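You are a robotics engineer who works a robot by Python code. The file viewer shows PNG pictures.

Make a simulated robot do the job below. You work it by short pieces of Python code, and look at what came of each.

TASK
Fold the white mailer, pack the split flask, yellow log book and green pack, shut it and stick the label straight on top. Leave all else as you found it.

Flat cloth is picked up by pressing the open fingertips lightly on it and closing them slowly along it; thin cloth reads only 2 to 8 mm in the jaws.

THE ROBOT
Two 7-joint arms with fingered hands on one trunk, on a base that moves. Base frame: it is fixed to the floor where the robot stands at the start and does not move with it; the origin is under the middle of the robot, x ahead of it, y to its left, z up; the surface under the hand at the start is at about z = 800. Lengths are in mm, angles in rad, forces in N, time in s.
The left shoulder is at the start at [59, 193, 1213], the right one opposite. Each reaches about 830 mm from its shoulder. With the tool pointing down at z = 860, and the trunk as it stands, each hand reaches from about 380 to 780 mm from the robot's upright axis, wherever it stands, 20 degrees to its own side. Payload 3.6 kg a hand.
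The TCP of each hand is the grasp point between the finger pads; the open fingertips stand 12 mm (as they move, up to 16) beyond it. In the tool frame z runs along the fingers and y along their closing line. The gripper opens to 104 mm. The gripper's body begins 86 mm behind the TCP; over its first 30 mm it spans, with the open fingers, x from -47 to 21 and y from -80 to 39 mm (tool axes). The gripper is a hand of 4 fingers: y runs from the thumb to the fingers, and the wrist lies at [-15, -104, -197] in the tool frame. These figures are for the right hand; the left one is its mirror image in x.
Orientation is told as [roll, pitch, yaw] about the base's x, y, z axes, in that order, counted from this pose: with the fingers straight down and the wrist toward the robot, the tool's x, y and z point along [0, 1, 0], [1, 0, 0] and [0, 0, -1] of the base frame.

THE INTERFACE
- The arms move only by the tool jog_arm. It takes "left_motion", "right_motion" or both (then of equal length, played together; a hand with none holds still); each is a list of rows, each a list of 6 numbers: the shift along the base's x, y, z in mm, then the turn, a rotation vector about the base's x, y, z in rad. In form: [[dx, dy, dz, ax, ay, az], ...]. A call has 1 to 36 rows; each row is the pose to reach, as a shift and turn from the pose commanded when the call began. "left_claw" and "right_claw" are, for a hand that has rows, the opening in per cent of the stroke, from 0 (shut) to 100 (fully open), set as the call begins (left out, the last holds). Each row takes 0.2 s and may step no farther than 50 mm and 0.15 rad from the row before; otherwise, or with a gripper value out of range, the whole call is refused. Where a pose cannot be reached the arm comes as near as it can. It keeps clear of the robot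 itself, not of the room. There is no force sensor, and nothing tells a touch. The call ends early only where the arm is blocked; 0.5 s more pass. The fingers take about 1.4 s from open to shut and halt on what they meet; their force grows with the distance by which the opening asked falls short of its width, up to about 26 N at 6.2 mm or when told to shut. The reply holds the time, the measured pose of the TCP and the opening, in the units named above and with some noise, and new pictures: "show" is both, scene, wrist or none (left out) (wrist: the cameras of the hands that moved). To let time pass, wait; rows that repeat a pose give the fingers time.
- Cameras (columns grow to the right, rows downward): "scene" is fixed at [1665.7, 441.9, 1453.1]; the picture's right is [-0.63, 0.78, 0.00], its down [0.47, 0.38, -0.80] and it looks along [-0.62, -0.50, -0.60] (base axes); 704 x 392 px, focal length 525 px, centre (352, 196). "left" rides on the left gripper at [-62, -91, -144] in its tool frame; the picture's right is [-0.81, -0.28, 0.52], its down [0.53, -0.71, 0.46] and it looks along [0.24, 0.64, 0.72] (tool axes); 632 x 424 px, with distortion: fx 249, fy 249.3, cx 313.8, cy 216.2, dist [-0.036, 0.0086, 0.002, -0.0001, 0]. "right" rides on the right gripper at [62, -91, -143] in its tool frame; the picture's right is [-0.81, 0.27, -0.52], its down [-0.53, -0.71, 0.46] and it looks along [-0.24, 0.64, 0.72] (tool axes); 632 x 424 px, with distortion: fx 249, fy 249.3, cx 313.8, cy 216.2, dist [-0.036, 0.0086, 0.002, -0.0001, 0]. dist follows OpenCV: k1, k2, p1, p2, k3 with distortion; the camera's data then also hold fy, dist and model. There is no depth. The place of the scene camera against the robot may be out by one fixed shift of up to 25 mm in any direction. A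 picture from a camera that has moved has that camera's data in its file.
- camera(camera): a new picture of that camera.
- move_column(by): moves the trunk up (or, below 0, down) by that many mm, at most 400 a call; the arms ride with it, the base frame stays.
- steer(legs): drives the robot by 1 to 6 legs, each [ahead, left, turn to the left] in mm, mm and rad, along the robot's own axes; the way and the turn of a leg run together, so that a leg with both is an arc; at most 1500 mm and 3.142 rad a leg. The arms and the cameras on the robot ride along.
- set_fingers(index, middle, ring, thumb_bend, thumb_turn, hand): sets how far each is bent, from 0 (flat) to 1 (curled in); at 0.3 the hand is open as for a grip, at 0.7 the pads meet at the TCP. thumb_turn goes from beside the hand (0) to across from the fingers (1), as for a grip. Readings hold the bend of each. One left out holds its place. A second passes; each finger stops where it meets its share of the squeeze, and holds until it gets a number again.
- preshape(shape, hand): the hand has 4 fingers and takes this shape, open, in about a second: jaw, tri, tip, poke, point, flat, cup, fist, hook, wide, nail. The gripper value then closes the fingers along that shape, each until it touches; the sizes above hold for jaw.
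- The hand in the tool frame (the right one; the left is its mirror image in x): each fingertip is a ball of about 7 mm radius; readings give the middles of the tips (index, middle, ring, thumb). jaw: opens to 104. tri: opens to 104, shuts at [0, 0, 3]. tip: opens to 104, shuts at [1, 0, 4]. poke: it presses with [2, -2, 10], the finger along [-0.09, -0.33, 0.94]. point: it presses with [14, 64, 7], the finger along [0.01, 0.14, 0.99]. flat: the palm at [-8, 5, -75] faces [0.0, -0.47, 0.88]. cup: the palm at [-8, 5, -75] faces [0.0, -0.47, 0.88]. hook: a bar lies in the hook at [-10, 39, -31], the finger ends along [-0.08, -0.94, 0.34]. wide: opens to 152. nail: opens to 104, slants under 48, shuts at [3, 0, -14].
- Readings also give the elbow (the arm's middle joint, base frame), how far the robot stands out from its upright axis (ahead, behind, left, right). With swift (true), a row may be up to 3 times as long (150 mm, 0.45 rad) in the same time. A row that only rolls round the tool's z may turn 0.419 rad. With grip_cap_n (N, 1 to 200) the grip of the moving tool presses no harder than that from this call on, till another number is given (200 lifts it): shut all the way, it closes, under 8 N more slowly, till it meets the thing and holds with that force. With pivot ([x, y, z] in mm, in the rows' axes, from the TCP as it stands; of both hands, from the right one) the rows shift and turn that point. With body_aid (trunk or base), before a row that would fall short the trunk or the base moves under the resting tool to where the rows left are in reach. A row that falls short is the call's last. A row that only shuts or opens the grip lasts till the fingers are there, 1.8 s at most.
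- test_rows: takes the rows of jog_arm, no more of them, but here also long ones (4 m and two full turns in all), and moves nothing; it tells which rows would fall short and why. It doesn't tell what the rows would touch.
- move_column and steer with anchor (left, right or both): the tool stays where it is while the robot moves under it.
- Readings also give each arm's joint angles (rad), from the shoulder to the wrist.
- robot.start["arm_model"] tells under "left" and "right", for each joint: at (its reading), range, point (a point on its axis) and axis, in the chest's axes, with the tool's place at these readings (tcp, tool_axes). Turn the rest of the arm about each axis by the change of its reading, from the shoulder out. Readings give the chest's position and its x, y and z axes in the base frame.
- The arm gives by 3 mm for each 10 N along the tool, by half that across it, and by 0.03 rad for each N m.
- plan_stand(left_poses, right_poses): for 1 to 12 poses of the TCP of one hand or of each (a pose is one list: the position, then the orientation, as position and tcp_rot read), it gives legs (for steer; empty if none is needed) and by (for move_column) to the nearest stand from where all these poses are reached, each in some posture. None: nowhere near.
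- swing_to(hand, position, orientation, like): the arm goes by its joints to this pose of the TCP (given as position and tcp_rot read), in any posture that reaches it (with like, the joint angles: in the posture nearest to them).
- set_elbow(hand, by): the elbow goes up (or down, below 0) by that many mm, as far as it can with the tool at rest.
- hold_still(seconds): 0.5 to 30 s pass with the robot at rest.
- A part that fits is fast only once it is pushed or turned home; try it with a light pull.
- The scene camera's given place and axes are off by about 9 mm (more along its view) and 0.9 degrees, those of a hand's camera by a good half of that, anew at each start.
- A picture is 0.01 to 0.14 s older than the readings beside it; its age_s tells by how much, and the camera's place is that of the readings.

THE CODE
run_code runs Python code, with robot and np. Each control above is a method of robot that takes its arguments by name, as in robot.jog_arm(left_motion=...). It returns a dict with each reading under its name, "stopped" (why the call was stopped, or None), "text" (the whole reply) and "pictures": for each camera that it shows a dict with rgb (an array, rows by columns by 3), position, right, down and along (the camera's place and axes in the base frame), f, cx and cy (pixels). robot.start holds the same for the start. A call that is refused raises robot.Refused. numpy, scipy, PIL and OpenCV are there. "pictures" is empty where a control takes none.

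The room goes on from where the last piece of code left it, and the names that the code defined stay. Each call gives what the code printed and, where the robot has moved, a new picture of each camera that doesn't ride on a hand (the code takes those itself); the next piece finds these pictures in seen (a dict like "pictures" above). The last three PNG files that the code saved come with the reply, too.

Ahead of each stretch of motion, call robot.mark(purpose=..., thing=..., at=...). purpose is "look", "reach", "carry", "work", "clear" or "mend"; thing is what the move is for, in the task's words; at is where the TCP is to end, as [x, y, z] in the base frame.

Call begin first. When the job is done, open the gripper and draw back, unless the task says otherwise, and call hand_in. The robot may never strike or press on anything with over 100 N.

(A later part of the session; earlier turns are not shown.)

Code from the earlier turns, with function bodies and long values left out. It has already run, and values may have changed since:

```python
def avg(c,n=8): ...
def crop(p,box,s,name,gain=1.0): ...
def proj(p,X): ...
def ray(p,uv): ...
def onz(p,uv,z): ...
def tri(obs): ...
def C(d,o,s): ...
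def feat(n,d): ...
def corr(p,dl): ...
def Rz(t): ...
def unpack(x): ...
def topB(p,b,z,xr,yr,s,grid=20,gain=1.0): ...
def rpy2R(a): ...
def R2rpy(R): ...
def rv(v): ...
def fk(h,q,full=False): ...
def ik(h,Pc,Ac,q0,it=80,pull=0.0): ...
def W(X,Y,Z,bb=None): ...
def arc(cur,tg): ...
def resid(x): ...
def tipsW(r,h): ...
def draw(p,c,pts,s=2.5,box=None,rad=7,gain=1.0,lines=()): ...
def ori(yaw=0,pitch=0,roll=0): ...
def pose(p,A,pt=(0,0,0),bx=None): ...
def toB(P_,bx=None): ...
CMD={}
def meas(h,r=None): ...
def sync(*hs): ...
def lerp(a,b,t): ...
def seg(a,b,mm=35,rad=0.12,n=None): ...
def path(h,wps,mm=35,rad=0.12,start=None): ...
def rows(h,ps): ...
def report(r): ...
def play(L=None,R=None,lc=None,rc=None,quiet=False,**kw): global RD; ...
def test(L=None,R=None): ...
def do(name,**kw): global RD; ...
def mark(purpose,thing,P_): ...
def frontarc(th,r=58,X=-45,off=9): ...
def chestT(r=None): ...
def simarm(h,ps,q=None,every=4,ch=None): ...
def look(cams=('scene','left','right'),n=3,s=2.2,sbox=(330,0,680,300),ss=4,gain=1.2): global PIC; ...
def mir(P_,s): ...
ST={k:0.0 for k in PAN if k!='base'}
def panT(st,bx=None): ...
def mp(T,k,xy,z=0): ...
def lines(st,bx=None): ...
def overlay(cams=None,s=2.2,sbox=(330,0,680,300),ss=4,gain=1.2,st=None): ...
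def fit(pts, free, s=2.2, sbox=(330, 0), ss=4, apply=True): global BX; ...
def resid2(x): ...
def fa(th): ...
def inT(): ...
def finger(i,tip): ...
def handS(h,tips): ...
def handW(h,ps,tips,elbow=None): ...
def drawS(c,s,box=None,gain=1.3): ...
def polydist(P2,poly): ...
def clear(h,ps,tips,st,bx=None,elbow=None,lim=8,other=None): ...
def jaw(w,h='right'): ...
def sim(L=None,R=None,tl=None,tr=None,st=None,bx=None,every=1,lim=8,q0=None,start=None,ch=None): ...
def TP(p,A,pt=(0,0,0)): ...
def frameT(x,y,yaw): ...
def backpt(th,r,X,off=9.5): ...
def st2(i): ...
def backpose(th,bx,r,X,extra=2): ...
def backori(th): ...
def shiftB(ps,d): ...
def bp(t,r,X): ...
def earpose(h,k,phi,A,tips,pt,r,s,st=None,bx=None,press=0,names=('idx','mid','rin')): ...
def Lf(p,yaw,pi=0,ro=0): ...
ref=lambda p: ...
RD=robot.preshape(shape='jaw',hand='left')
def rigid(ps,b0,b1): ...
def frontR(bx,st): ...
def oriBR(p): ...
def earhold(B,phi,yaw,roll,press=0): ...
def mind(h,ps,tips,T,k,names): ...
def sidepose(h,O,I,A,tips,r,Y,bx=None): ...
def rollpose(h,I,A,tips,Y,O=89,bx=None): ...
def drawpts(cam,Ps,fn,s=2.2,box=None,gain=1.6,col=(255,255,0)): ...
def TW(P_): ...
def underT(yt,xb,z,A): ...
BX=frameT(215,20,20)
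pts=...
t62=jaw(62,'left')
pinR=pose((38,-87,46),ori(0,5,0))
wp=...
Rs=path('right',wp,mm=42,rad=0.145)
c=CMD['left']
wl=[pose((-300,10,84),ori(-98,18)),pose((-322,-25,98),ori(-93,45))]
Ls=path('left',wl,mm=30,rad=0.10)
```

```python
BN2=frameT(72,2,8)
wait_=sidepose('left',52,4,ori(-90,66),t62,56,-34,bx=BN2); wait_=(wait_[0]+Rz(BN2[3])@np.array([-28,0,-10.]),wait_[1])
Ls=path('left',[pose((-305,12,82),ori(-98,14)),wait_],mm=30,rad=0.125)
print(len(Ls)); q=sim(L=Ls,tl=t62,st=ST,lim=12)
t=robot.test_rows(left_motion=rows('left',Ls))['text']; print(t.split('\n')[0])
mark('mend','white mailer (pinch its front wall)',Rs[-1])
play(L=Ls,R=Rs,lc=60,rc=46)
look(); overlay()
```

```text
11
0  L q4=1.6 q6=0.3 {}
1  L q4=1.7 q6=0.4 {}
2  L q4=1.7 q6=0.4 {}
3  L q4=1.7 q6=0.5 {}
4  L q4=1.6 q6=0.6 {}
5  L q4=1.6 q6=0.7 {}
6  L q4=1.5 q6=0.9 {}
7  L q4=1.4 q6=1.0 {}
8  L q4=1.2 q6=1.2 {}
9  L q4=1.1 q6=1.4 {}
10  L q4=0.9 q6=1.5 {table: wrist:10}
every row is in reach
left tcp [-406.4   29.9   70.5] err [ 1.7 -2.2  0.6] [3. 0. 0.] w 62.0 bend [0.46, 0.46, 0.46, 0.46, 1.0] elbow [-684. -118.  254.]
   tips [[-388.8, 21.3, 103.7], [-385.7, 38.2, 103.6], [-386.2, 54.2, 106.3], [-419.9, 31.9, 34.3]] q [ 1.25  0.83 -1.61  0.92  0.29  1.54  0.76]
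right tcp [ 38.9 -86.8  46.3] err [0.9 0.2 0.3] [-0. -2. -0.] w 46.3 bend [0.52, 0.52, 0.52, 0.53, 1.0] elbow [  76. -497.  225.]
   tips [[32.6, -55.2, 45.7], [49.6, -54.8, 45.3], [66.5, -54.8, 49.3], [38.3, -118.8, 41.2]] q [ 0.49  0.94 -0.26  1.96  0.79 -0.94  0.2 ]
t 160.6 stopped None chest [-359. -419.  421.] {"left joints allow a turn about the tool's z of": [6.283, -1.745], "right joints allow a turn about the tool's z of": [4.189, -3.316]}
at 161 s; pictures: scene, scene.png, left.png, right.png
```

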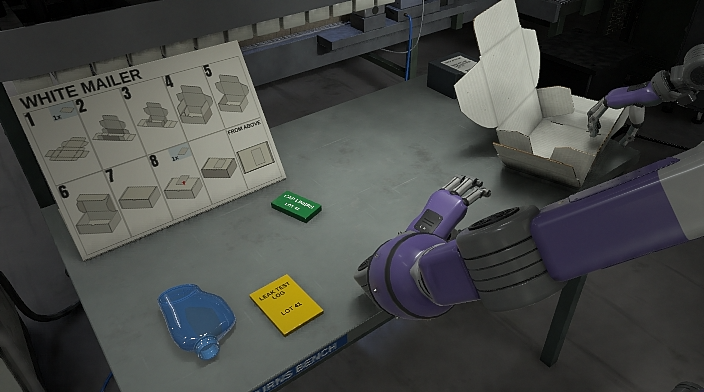

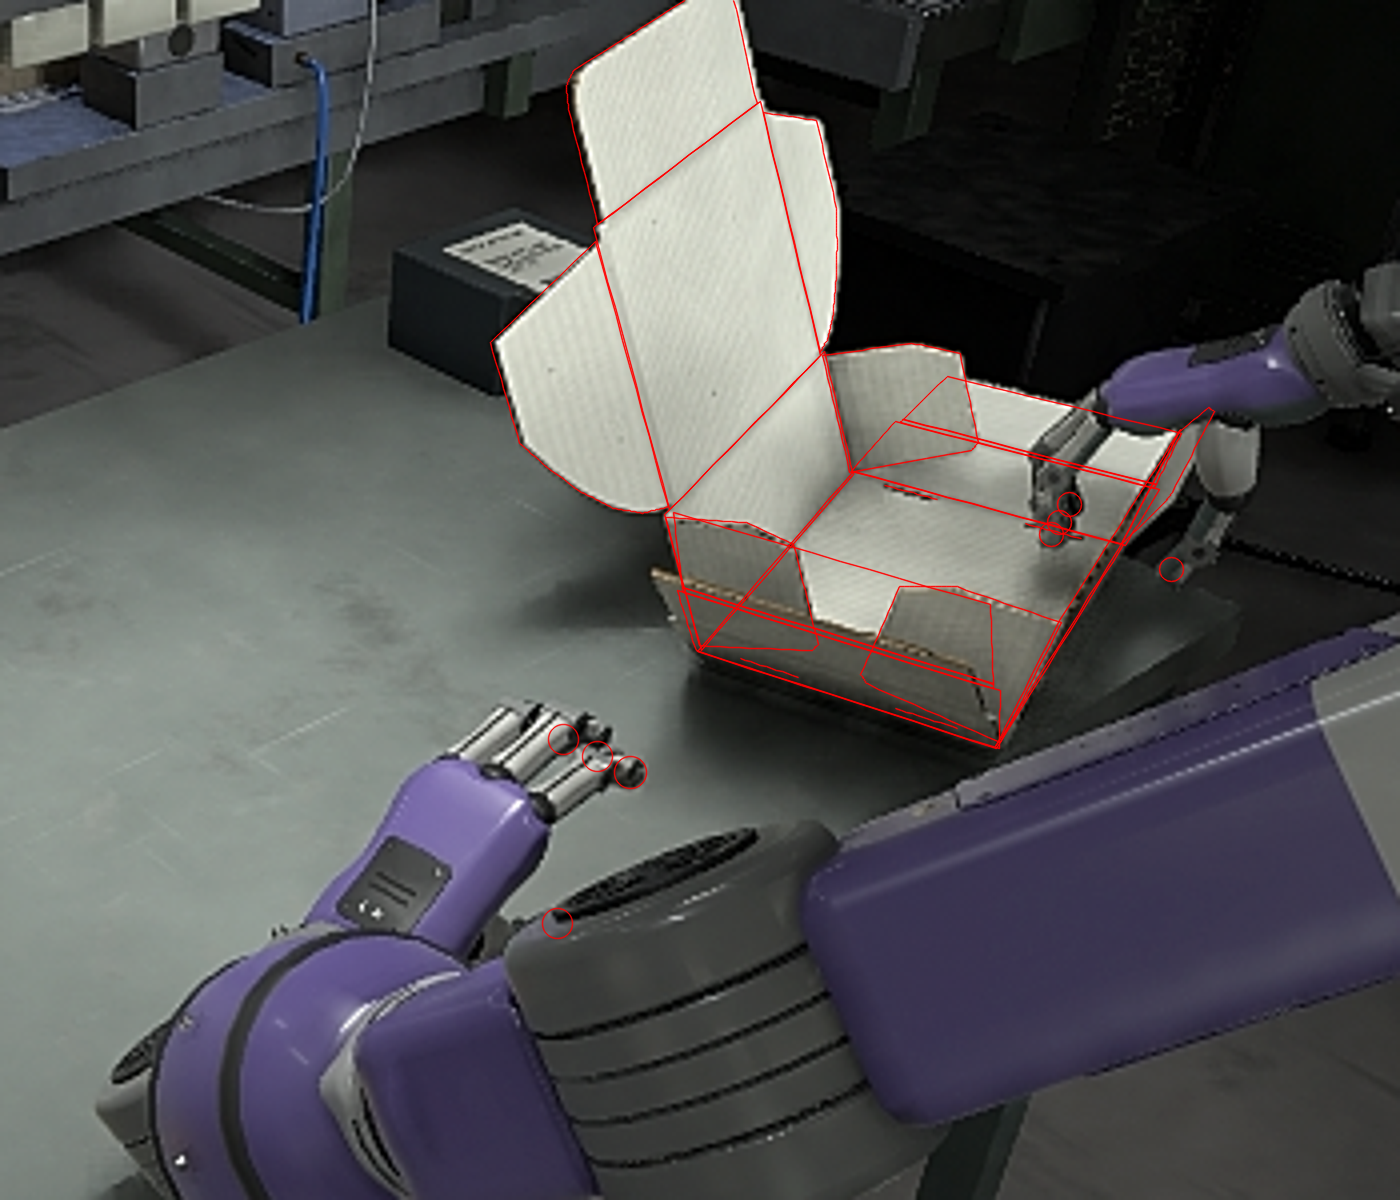

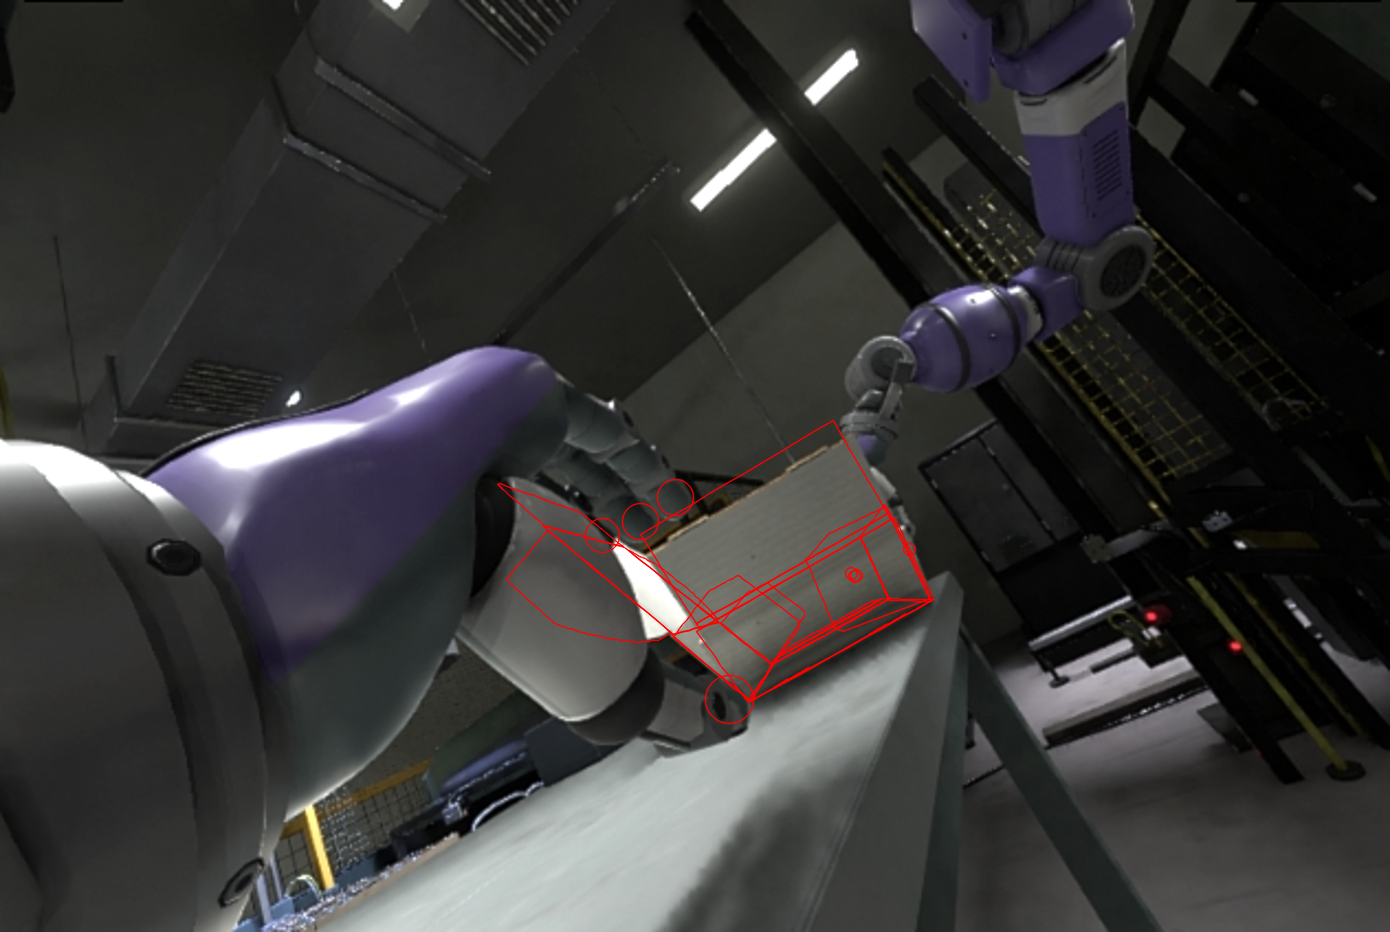

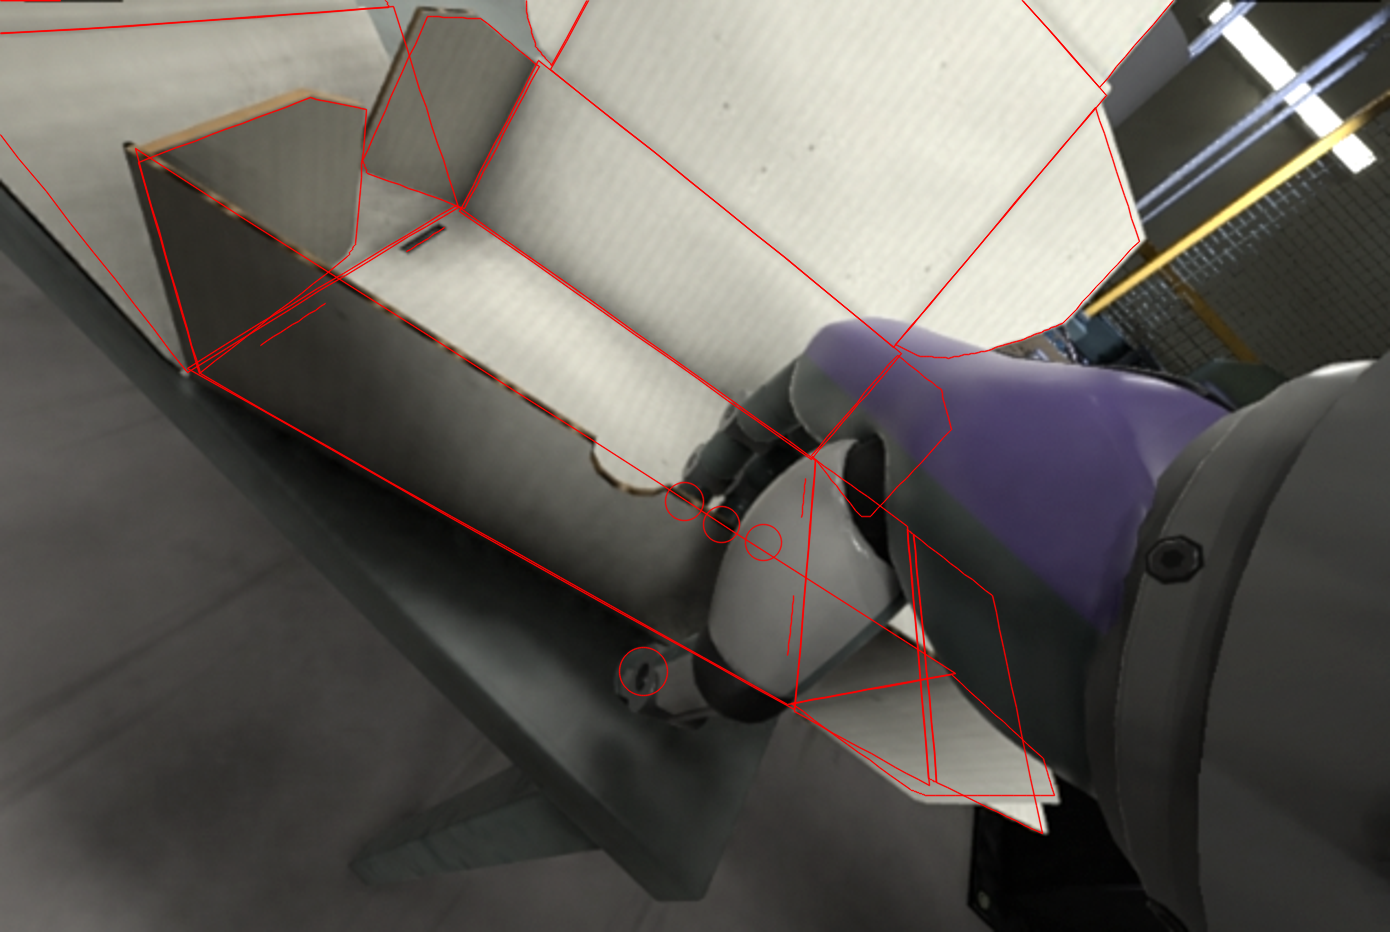

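```python
ST['Ol']=42
fit([('scene','Il',(-297.5,75.8),(652,572)),('scene','Il',(-297.5,-75.8),(970,668)),('scene','Ol',(-210,83),(670,618)),('scene','Ol',(-210,-83),(990,716)),('left','Il',(-297.5,-75.8),(847,438)),('left','Ol',(-210,83),(700,642))],['Ol','Il'])
print(clear('left',CMD['left'],t62,ST,BN2,lim=30))
n=6; ss_=np.linspace(0,1,n+1)[1:]; ss_=0.5*ss_+0.5*(3*ss_**2-2*ss_**3)
BO=BN2.copy(); BO[3]-=np.radians(3)
Bs=[BX+(BO-BX)*s for s in ss_]
lift=pose((38,-86,47.5),ori(0,5,0))
Rm=[CMD['right']]+[rigid(lift,BX,b) for b in Bs]
test(R=Rm)
mark('mend','white mailer (draw it back from the bench end)',Rm[-1])
play(R=Rm,rc=0)
BX=BN2.copy()
look(); overlay()
```

```text
{'Ol': 42.4, 'Il': 1.5} res [1.3 1.6 1.3 0.1 3.  0.8]
{'Il': 'mid4:-2o', 'table': 'wrist:10'}
test: every row is in reach
right fingertips at the last pose, as now bent (base frame): [[690.0, 192.0, 846.0], [673.0, 195.0, 846.0], [657.0, 198.0, 850.0], [694.0, 255.0, 841.0]]
left tcp [-406.4   29.9   70.5] err [ 1.7 -2.2  0.6] [3. 0. 0.] w 62.0 bend [0.46, 0.46, 0.46, 0.46, 1.0] elbow [-684. -118.  254.]
   tips [[-388.8, 21.3, 103.7], [-385.7, 38.2, 103.6], [-386.2, 54.2, 106.3], [-419.9, 31.9, 34.3]] q [ 1.25  0.83 -1.61  0.92  0.29  1.54  0.77]
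right tcp [-115.8  -61.1   47.6] err [-1.  -0.6  0.1] [4. 1. 3.] w 0.0 bend [0.69, 0.71, 0.72, 0.68, 1.0] elbow [ -23. -435.  136.]
   tips [[-121.0, -55.9, 44.3], [-104.0, -62.0, 43.6], [-89.9, -67.8, 46.5], [-119.6, -69.5, 43.9]] q [ 0.57  0.49 -0.52  2.17  0.12 -1.39  0.61]
t 164.1 stopped None chest [-359. -419.  421.] {"right joints allow a turn about the tool's z of": [1.571, -4.189]}
at 164 s; pictures: scene, scene.png, left.png, right.png
```

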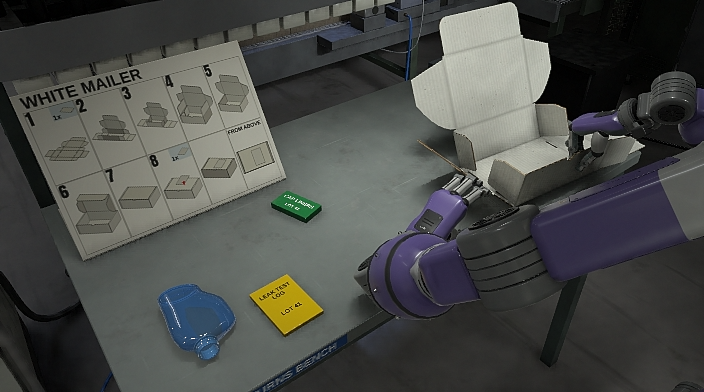

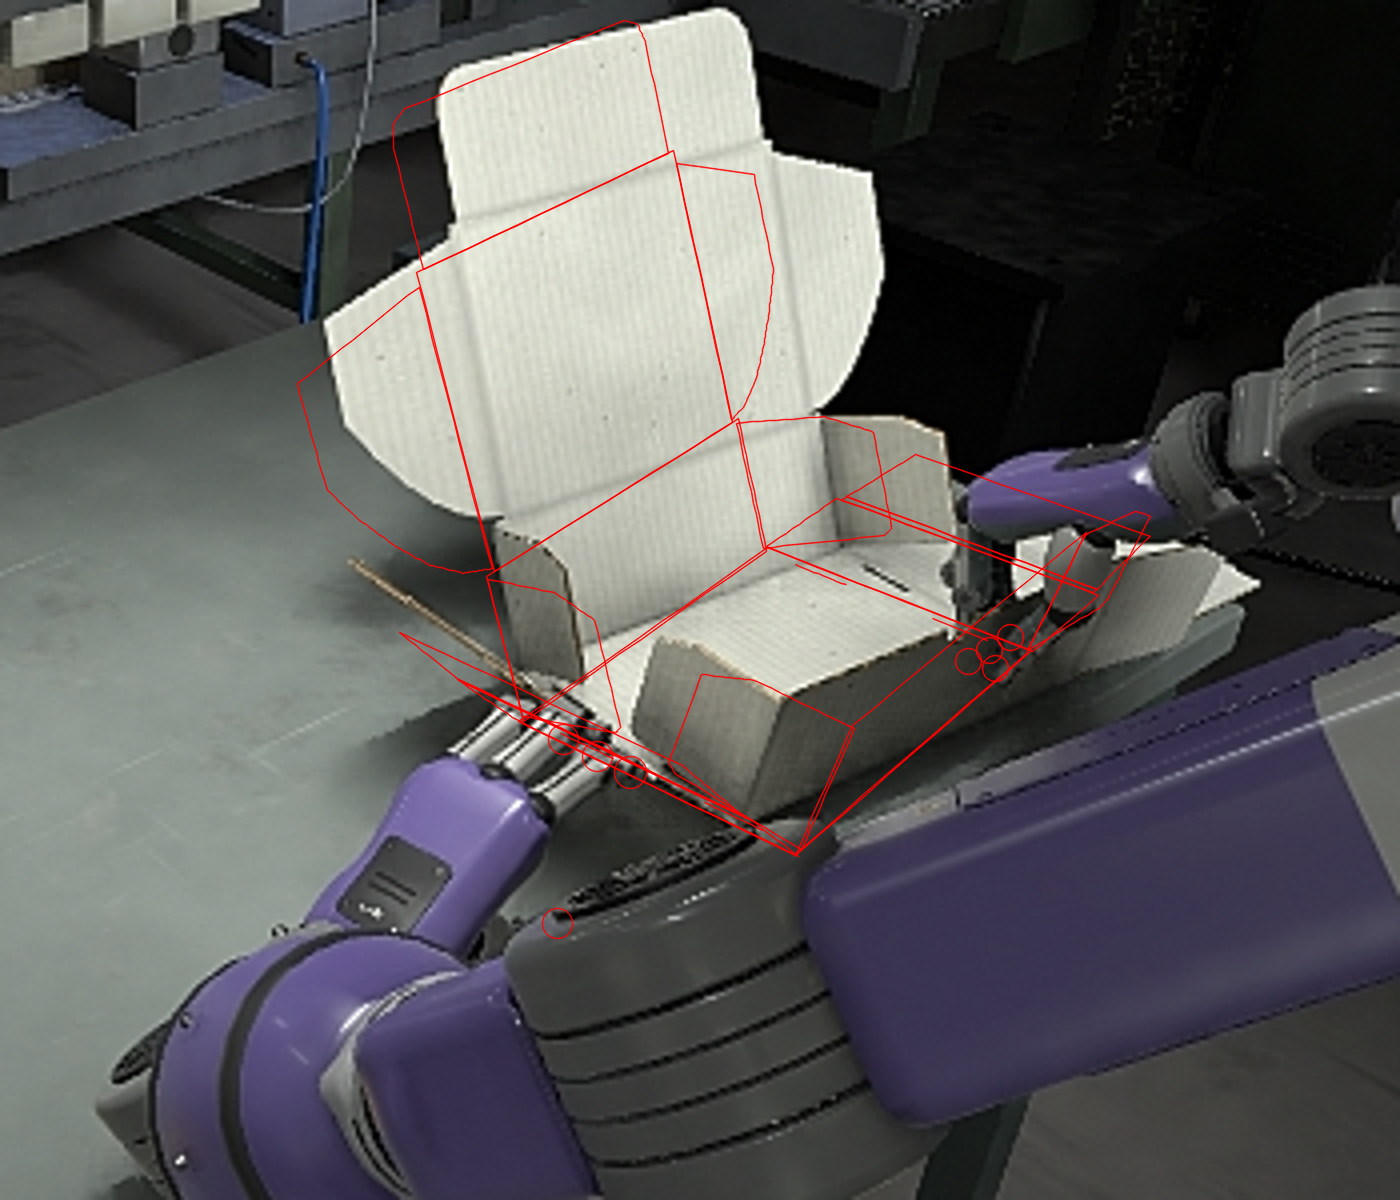

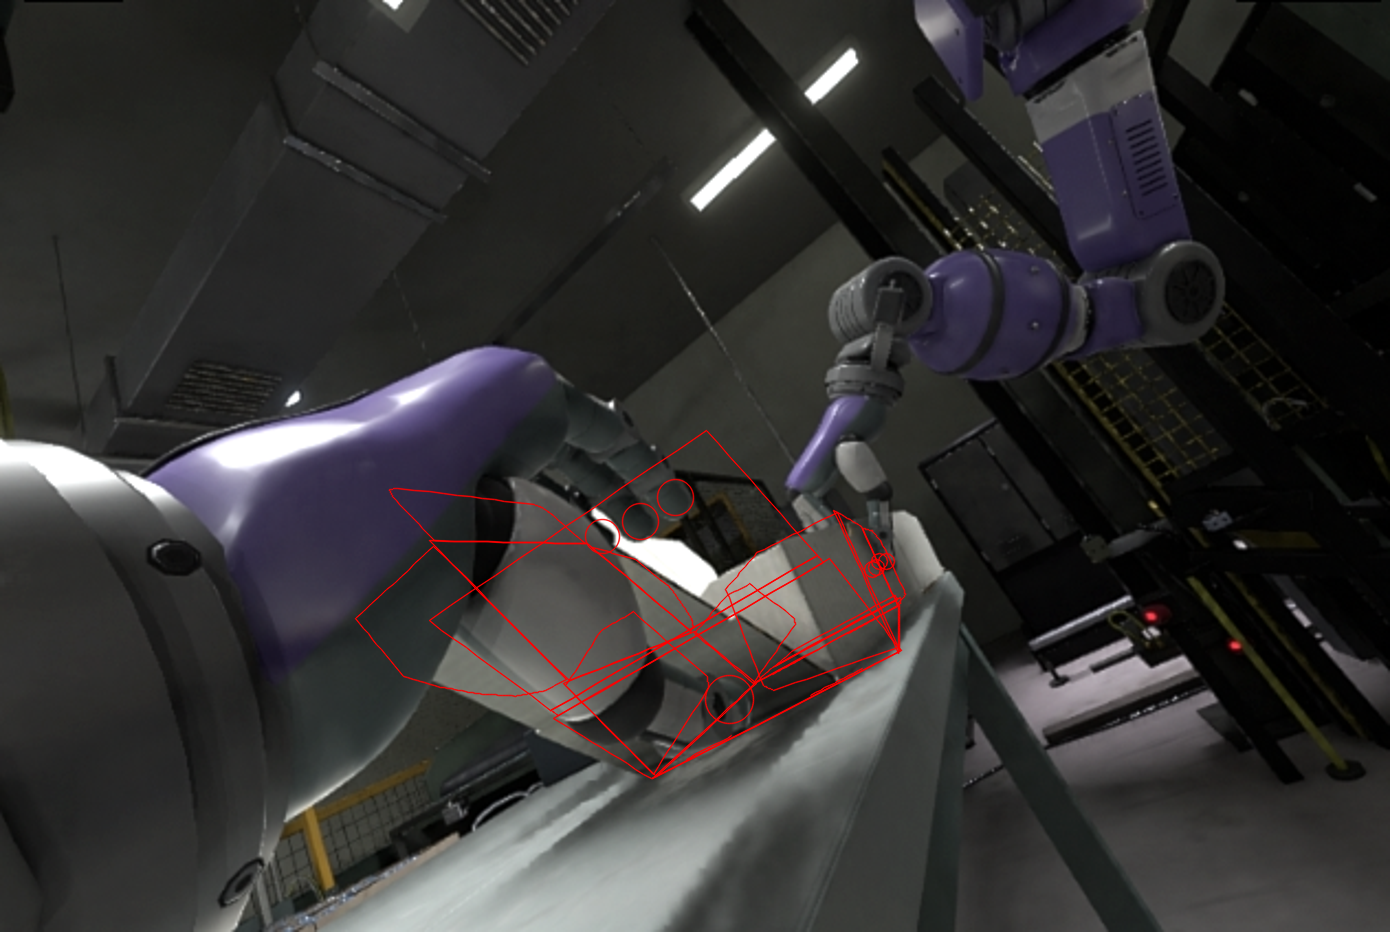

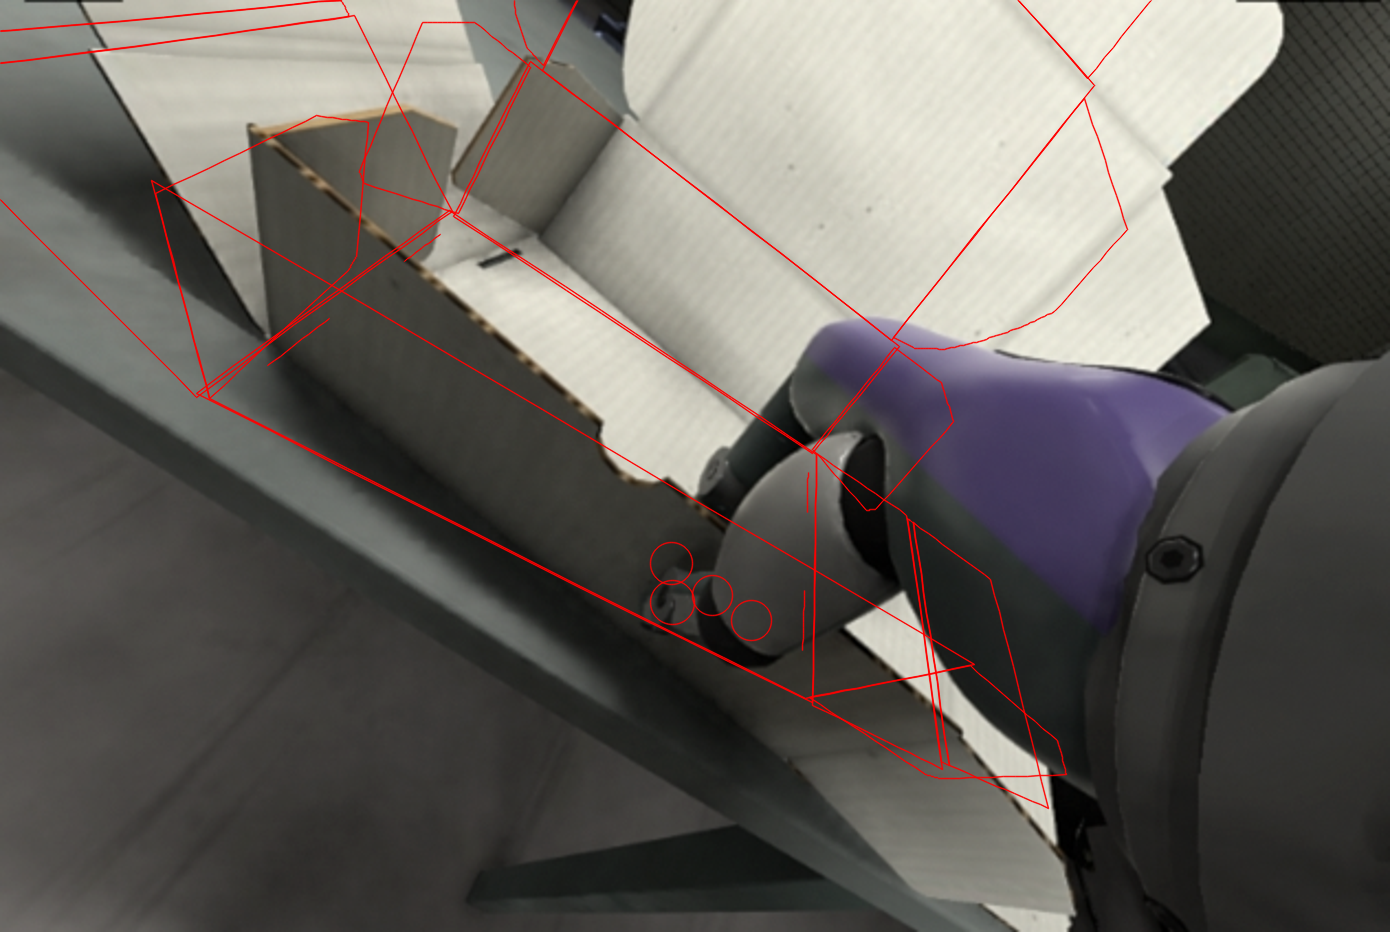

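```python
BX=frameT(100,5,-8)
fit([('scene','Il',(-297.5,75.8),(350,563)),('scene','Wl',(-189.1,291.9),(324,322)),('scene','Wr',(189.1,291.9),(871,174)),('scene','L',(116.5,325),(769,140)),('scene','B',(123.2,165),(819,415)),('scene','B',(-123.2,165),(497,519)),('scene','base',(123,82),(840,546)),('scene','F',(-123.2,-164.8),(778,700)),('scene','EFl',(-200.8,-146.8),(660,638)),('scene','EBl',(-200.8,146.8),(566,570)),('scene','EBr',(200.8,146.8),(943,432)),('scene','Ir',(297.5,-75.8),(1260,583)),
('right','base',(-126.3,-82),(266,340)),('right','base',(-124,82),(537,236)),('right','F',(-123.2,-164.8),(252,126)),('right','F',(123.2,-164.8),(962,732)),('right','Ol',(-210,-83),(90,52)),('right','Ol',(-210,83),(482,64)),('right','B',(-123.2,165),(626,115)),('right','L',(116.5,325),(1171,173)),('right','Wr',(189.1,291.9),(1210,321)),('right','EFl',(-200.8,-146.8),(456,129)),('right','EBl',(-200.8,146.8),(530,58)),('left','base',(-126.3,-82),(836,680))],['x','y','yaw','B','L','F','EFl','EBl','EBr','Ol','Il'])
inT(); report(RD); overlay()
```

```text
{'x': -14.0, 'y': -2.6, 'yaw': 2.0, 'B': 64.4, 'L': 0.2, 'F': 82.5, 'EFl': 87.8, 'EBl': 76.5, 'EBr': 78.7, 'Ol': 41.5, 'Il': 0.4} res [0.1 0.6 1.  0.4 0.  2.2 1.  0.9 0.5 0.3 0.7 0.8 2.4 0.3 0.3 1.1 0.4 0.6 0.8 1.8 0.1 0.4 0.4 3.4]
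box in table frame [85.8  4.4  0. ] -6.0
left tcp [-263.2 -114.5   70.5] err [ 2.5 -1.4  0.6] [2. 1. 0.] w 62.0 bend [0.46, 0.46, 0.46, 0.46, 1.0] elbow [-458. -361.  254.]
   tips [[-243.6, -115.4, 103.7], [-247.5, -98.6, 103.6], [-254.4, -84.2, 106.3], [-276.3, -118.1, 34.3]] q [ 1.25  0.83 -1.61  0.92  0.29  1.54  0.77]
right tcp [ 39.6 -81.9  47.6] err [-0.7 -0.9  0.1] [3. 3. 3.] w 0.0 bend [0.69, 0.71, 0.72, 0.68, 1.0] elbow [ 274. -388.  136.]
   tips [[32.8, -79.2, 44.3], [50.8, -78.0, 43.6], [66.0, -77.7, 46.5], [39.5, -91.1, 43.9]] q [ 0.57  0.49 -0.52  2.17  0.12 -1.39  0.61]
t 164.1 stopped None chest [ -41. -507.  422.] {"right joints allow a turn about the tool's z of": [1.571, -4.189]}
at 164 s; pictures: scene.png, left.png, right.png
```

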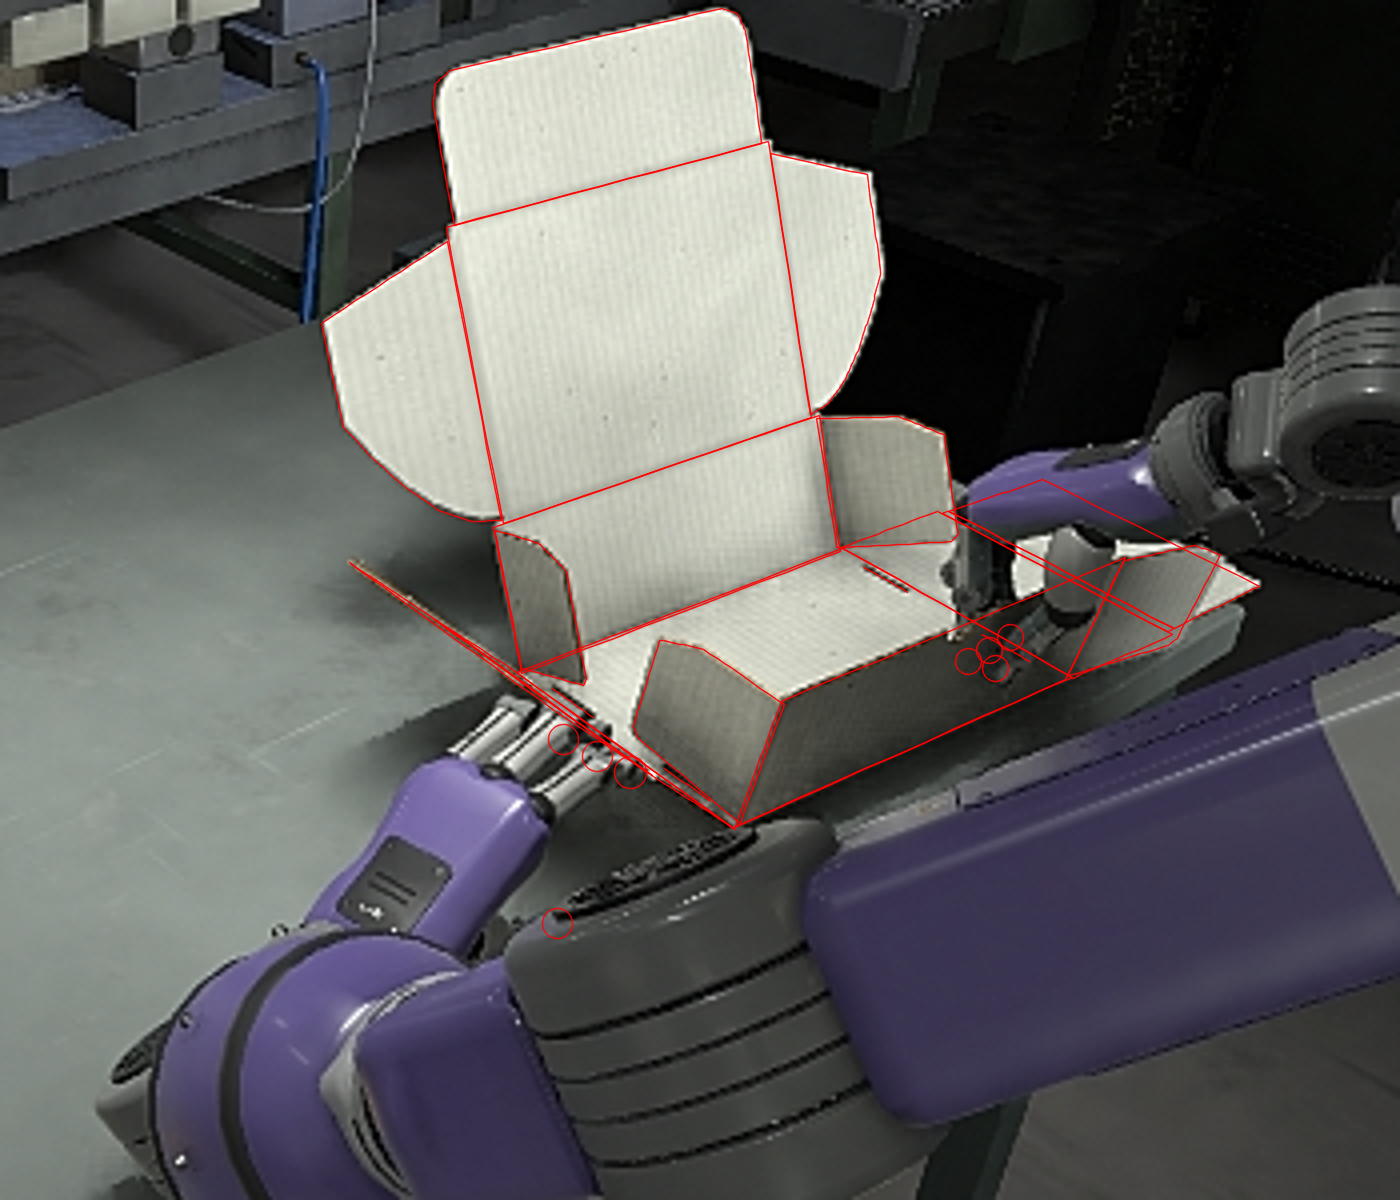

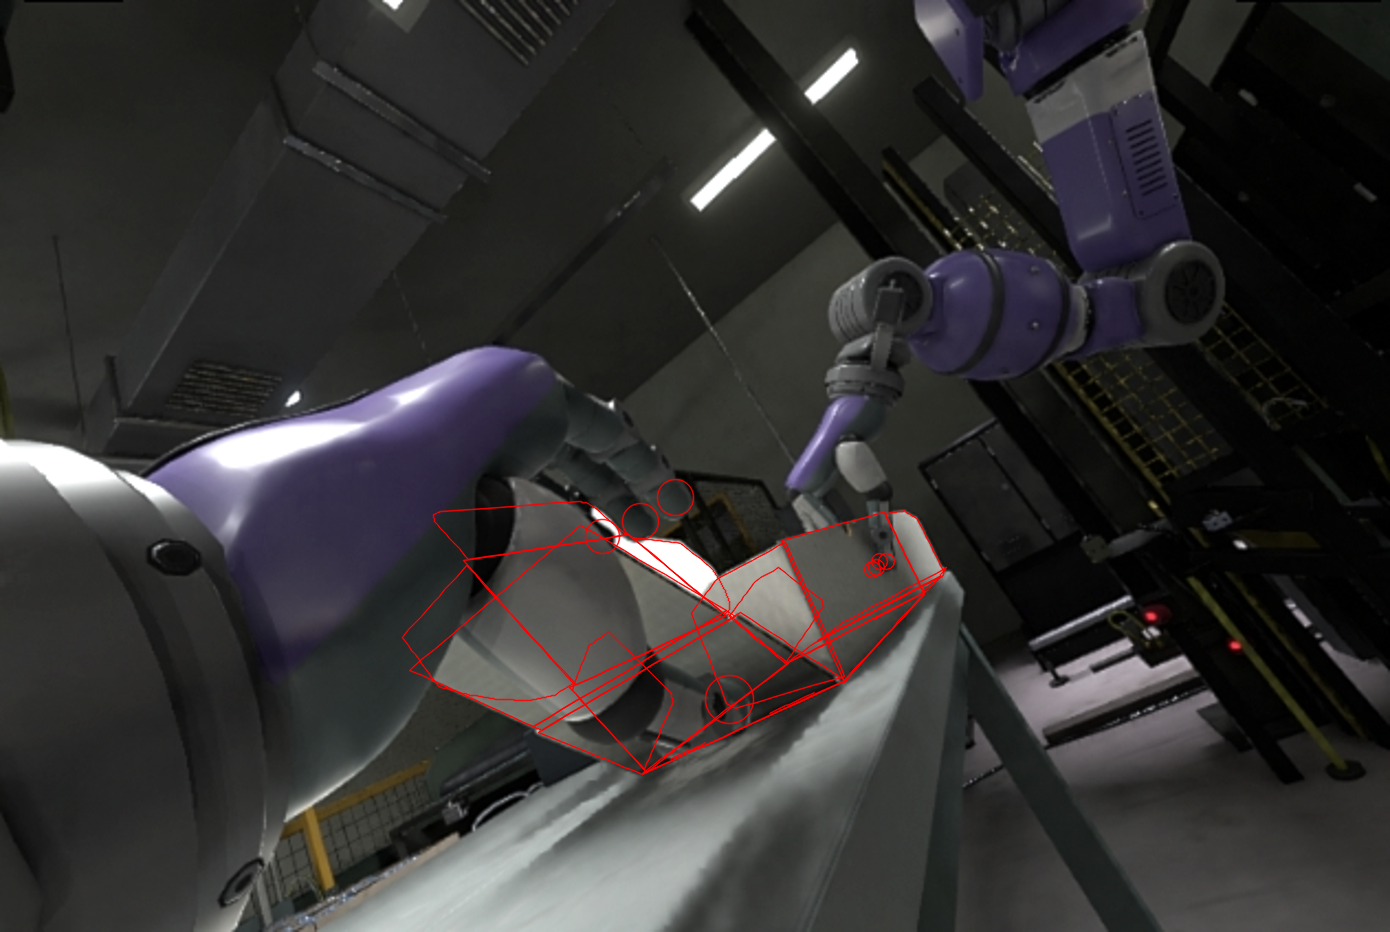

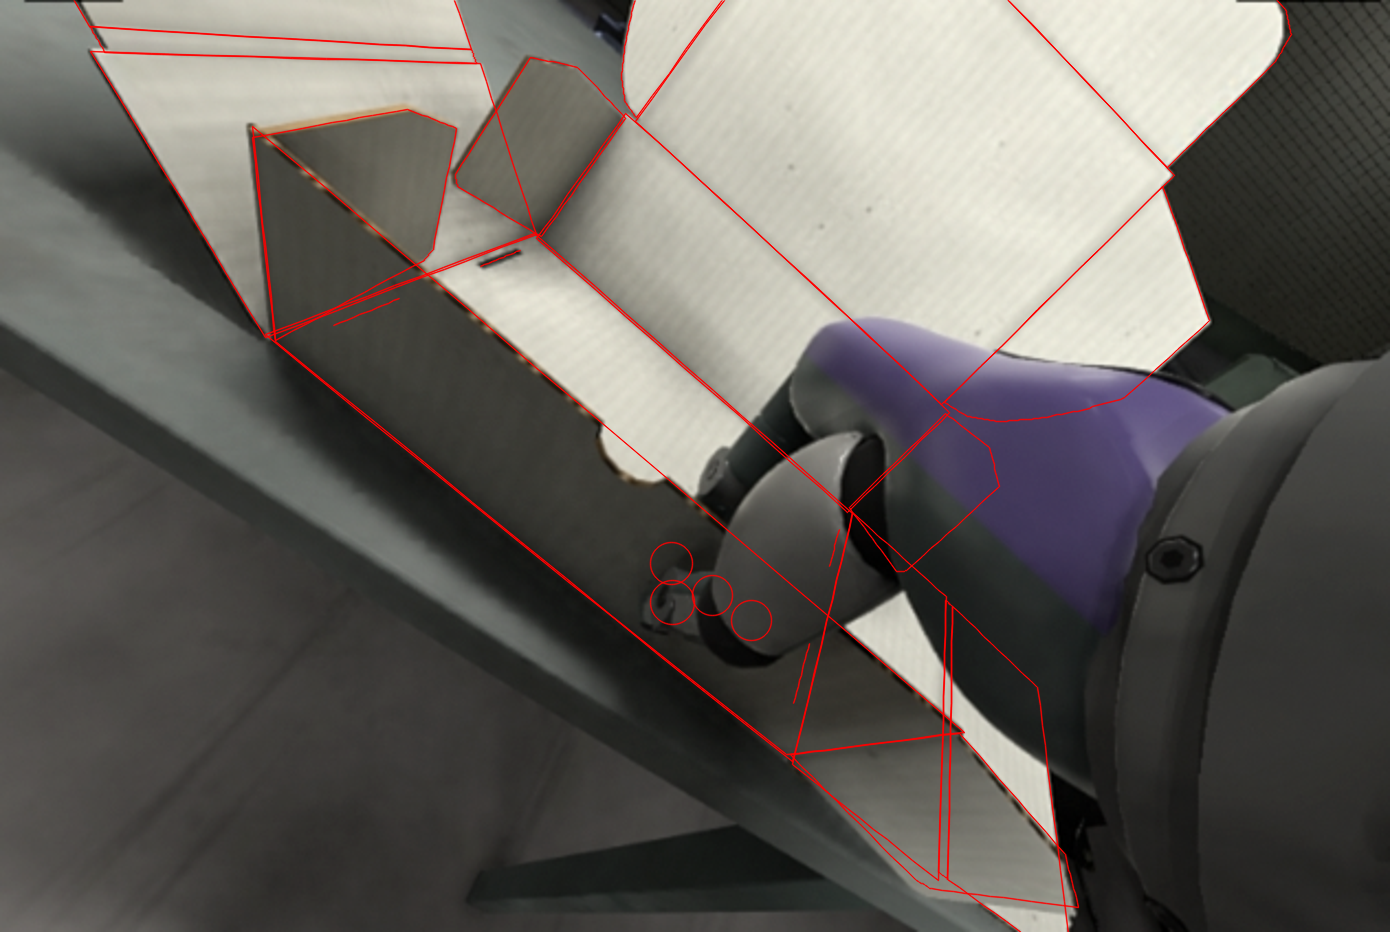

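```python
KS=[(36,0,-72,53,40,-64),(50,3,-73,56,47,-56),(63,6,-76,58,52,-52),(76,10,-80,58,55,-50),(88,15,-83,58,56,-49),(90,29,-86,56,55,-49)]
LS=[sidepose('left',O,I,ori(y,p_),t62,r,Y) for O,I,y,p_,r,Y in KS]
KR=[(45,52),(60,45),(75,37),(90,27),(105,16),(118,5),(128,-3)]
LRd=[rollpose('left',I,ori(-89,p_),t62,-60) for I,p_ in KR]; LR=[a for a,b in LRd]
for ps in LS+LR: print(toB(ps[0]).round(0),toB(t62@ps[1].T+ps[0]).round(0)[[0,3]].tolist())
print([(b[1],round(b[2]-215.8)) for a,b in LRd])
OI=[(k[0],k[1]) for k in KS]+[(89,k[0]) for k in KR]
c=CMD['right']; prs=shiftB(c,(0,3.5,-8.5))
pre=shiftB(LS[0],(-6,-42,-2))
q=sim(L=[pre]+LS+LR,R=[prs],tl=t62,st=lambda i:{**ST,'Ol':([(41.5,0)]+OI)[i][0],'Il':([(41.5,0)]+OI)[i][1]},lim=12)
Ls=path('left',[pre]+LS+LR,mm=34,rad=0.13); print(len(Ls)); test(L=Ls)
```

```text
[-270.  -83.   29.] [[-242.0, -80.0, 55.0], [-289.0, -89.0, -6.0]]
[-246.  -74.   70.] [[-219.0, -72.0, 98.0], [-263.0, -79.0, 35.0]]
[-219.  -69.   96.] [[-193.0, -68.0, 125.0], [-234.0, -73.0, 61.0]]
[-186.  -65.  113.] [[-160.0, -67.0, 142.0], [-202.0, -68.0, 78.0]]
[-150.  -63.  119.] [[-124.0, -66.0, 148.0], [-166.0, -65.0, 83.0]]
[-132.  -62.  115.] [[-105.0, -66.0, 143.0], [-149.0, -63.0, 80.0]]
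[-119.  -60.  113.] [[-90.0, -66.0, 139.0], [-139.0, -60.0, 79.0]]
[-114.  -60.  103.] [[-83.0, -65.0, 125.0], [-138.0, -60.0, 72.0]]
[-110.  -60.   94.] [[-75.0, -65.0, 112.0], [-138.0, -60.0, 67.0]]
[-105.  -60.   87.] [[-68.0, -65.0, 99.0], [-137.0, -61.0, 64.0]]
[-101.  -60.   78.] [[-62.0, -65.0, 82.0], [-137.0, -61.0, 62.0]]
[-98. -60.  68.] [[-60.0, -65.0, 65.0], [-137.0, -61.0, 60.0]]
[-97. -60.  60.] [[-60.0, -65.0, 51.0], [-137.0, -61.0, 56.0]]
[('idx6', 60), ('idx6', 54), ('idx6', 53), ('idx6', 56), ('mid6', 60), ('mid6', 66), ('mid6', 72)]
0  L q4=1.1 q6=1.3 {table: th4:-9} R q4=2.1 q6=-1.4 {F: th5:-9o}
1  L q4=0.9 q6=1.3 {Il: mid2:-0o, table: th5:-8} R q4=2.1 q6=-1.4 {F: th5:-9o}
2  L q4=1.0 q6=1.3 {Il: mid4:-0o} R q4=2.1 q6=-1.4 {F: th5:-9o}
3  L q4=1.1 q6=1.2 {Il: idx6:0o} R q4=2.1 q6=-1.4 {F: th5:-9o}
4  L q4=1.1 q6=1.2 {Il: idx6:0o} R q4=2.1 q6=-1.4 {F: th5:-9o}
5  L q4=1.2 q6=1.2 {Il: idx6:-0o} R q4=2.1 q6=-1.4 {F: th5:-9o}
6  L q4=1.1 q6=1.2 {Il: idx6:-0o} R q4=2.1 q6=-1.4 {F: th5:-9o}
7  L q4=1.1 q6=1.2 {EFl: th6:4o, Ol: th6:1o, Il: idx6:0o} R q4=2.1 q6=-1.4 {F: th5:-9o}
8  L q4=1.2 q6=1.0 {EFl: th6:4o, Ol: th6:1o, Il: idx6:0o} R q4=2.1 q6=-1.4 {F: th5:-9o}
9  L q4=1.3 q6=0.9 {EFl: th6:4o, Ol: th6:1o, Il: idx6:0o} R q4=2.1 q6=-1.4 {F: th5:-9o}
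10  L q4=1.4 q6=0.8 {EFl: th6:4o, Ol: th6:1o, Il: idx6:0o} R q4=2.1 q6=-1.4 {F: th5:-9o}
11  L q4=1.4 q6=0.7 {EFl: th5:4o, Ol: th5:1o, Il: mid6:0o} R q4=2.1 q6=-1.4 {F: th5:-9o}
12  L q4=1.5 q6=0.6 {EFl: th5:4o, Ol: th5:1o, Il: mid6:0o} R q4=2.1 q6=-1.4 {F: th5:-9o}
13  L q4=1.4 q6=0.5 {EFl: th5:4o, Ol: th5:1o, Il: mid6:0o} R q4=2.1 q6=-1.4 {F: th5:-9o}
25
test: every row is in reach
left fingertips at the last pose, as now bent (base frame): [[777.0, 174.0, 853.0], [771.0, 158.0, 853.0], [765.0, 144.0, 857.0], [848.0, 143.0, 858.0]]
at 164 s; pictures: scene
```

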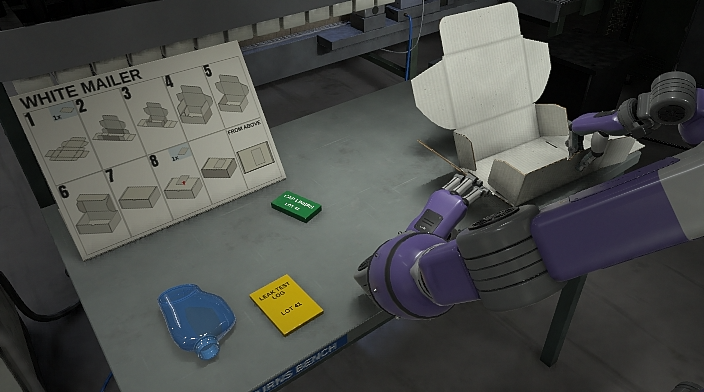

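```python
KS=[(50,3,-75,61,59,-55),(63,6,-77,60,57,-52),(76,10,-80,58,56,-50),(88,15,-83,58,56,-49),(90,29,-86,56,55,-49)]
LS=[sidepose('left',O,I,ori(y,p_),t62,r,Y) for O,I,y,p_,r,Y in KS]
pre=[pose((-270,-96,100),ori(-75,62),t62[1]),pose((-266,-60,99),ori(-75,62),t62[1])]
OI=[(41.5,0)]*2+[(k[0],k[1]) for k in KS]
q=sim(L=pre+LS,tl=t62,st=lambda i:{**ST,'Ol':OI[i][0],'Il':OI[i][1]},lim=25)
```

```text
0  L q4=0.9 q6=1.5 {Il: ring6:18o, table: th6:23}
1  L q4=0.7 q6=1.6 {Il: idx5:7o, table: th6:22}
2  L q4=0.9 q6=1.4 {Il: mid4:-0o}
3  L q4=1.1 q6=1.3 {Il: idx6:-0o}
4  L q4=1.2 q6=1.2 {Il: idx6:0o}
5  L q4=1.2 q6=1.2 {Il: idx6:-0o}
6  L q4=1.1 q6=1.2 {EFl: th6:14o, Ol: th6:12o, Il: idx6:-0o}
at 164 s; pictures: none, as the robot has not moved
```

```python
Ls=path('left',pre+LS+LR[:1],mm=34,rad=0.13); print(len(Ls))
c=CMD['right']; Rs=[shiftB(c,(0,0,-4)),shiftB(c,(0,1,-8.5)),shiftB(c,(0,3.5,-9))]
mark('work','white mailer (left side wall)',Ls[-1])
play(L=Ls,R=Rs)
ST.update(Ol=90,Il=45,F=86)
look(); overlay()
```

```text
13
left tcp [-119.4  -59.8  113.7] err [-0.6  0.2  0.7] [ 3. -4.  9.] w 62.2 bend [0.45, 0.47, 0.46, 0.46, 0.99] elbow [-421. -288.  297.]
   tips [[-92.2, -65.5, 142.1], [-93.3, -47.6, 141.3], [-96.3, -31.9, 144.8], [-141.2, -60.6, 81.8]] q [ 1.56  0.64 -1.72  1.13  0.08  1.15  1.01]
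right tcp [ 38.6 -77.2  46.4] err [-1.7  0.3  7.9] [9. 5. 2.] w 0.0 bend [0.69, 0.72, 0.72, 0.68, 1.0] elbow [ 276. -385.  137.]
   tips [[31.8, -74.5, 43.1], [49.4, -74.1, 43.3], [65.2, -72.4, 47.5], [38.5, -86.4, 42.6]] q [ 0.58  0.48 -0.52  2.15  0.12 -1.38  0.61]
t 167.1 stopped None chest [ -40. -510.  421.] {"left joints allow a turn about the tool's z of": [6.283, -4.712], "right joints allow a turn about the tool's z of": [1.745, -4.014]}
at 167 s; pictures: scene, scene.png, left.png, right.png
```

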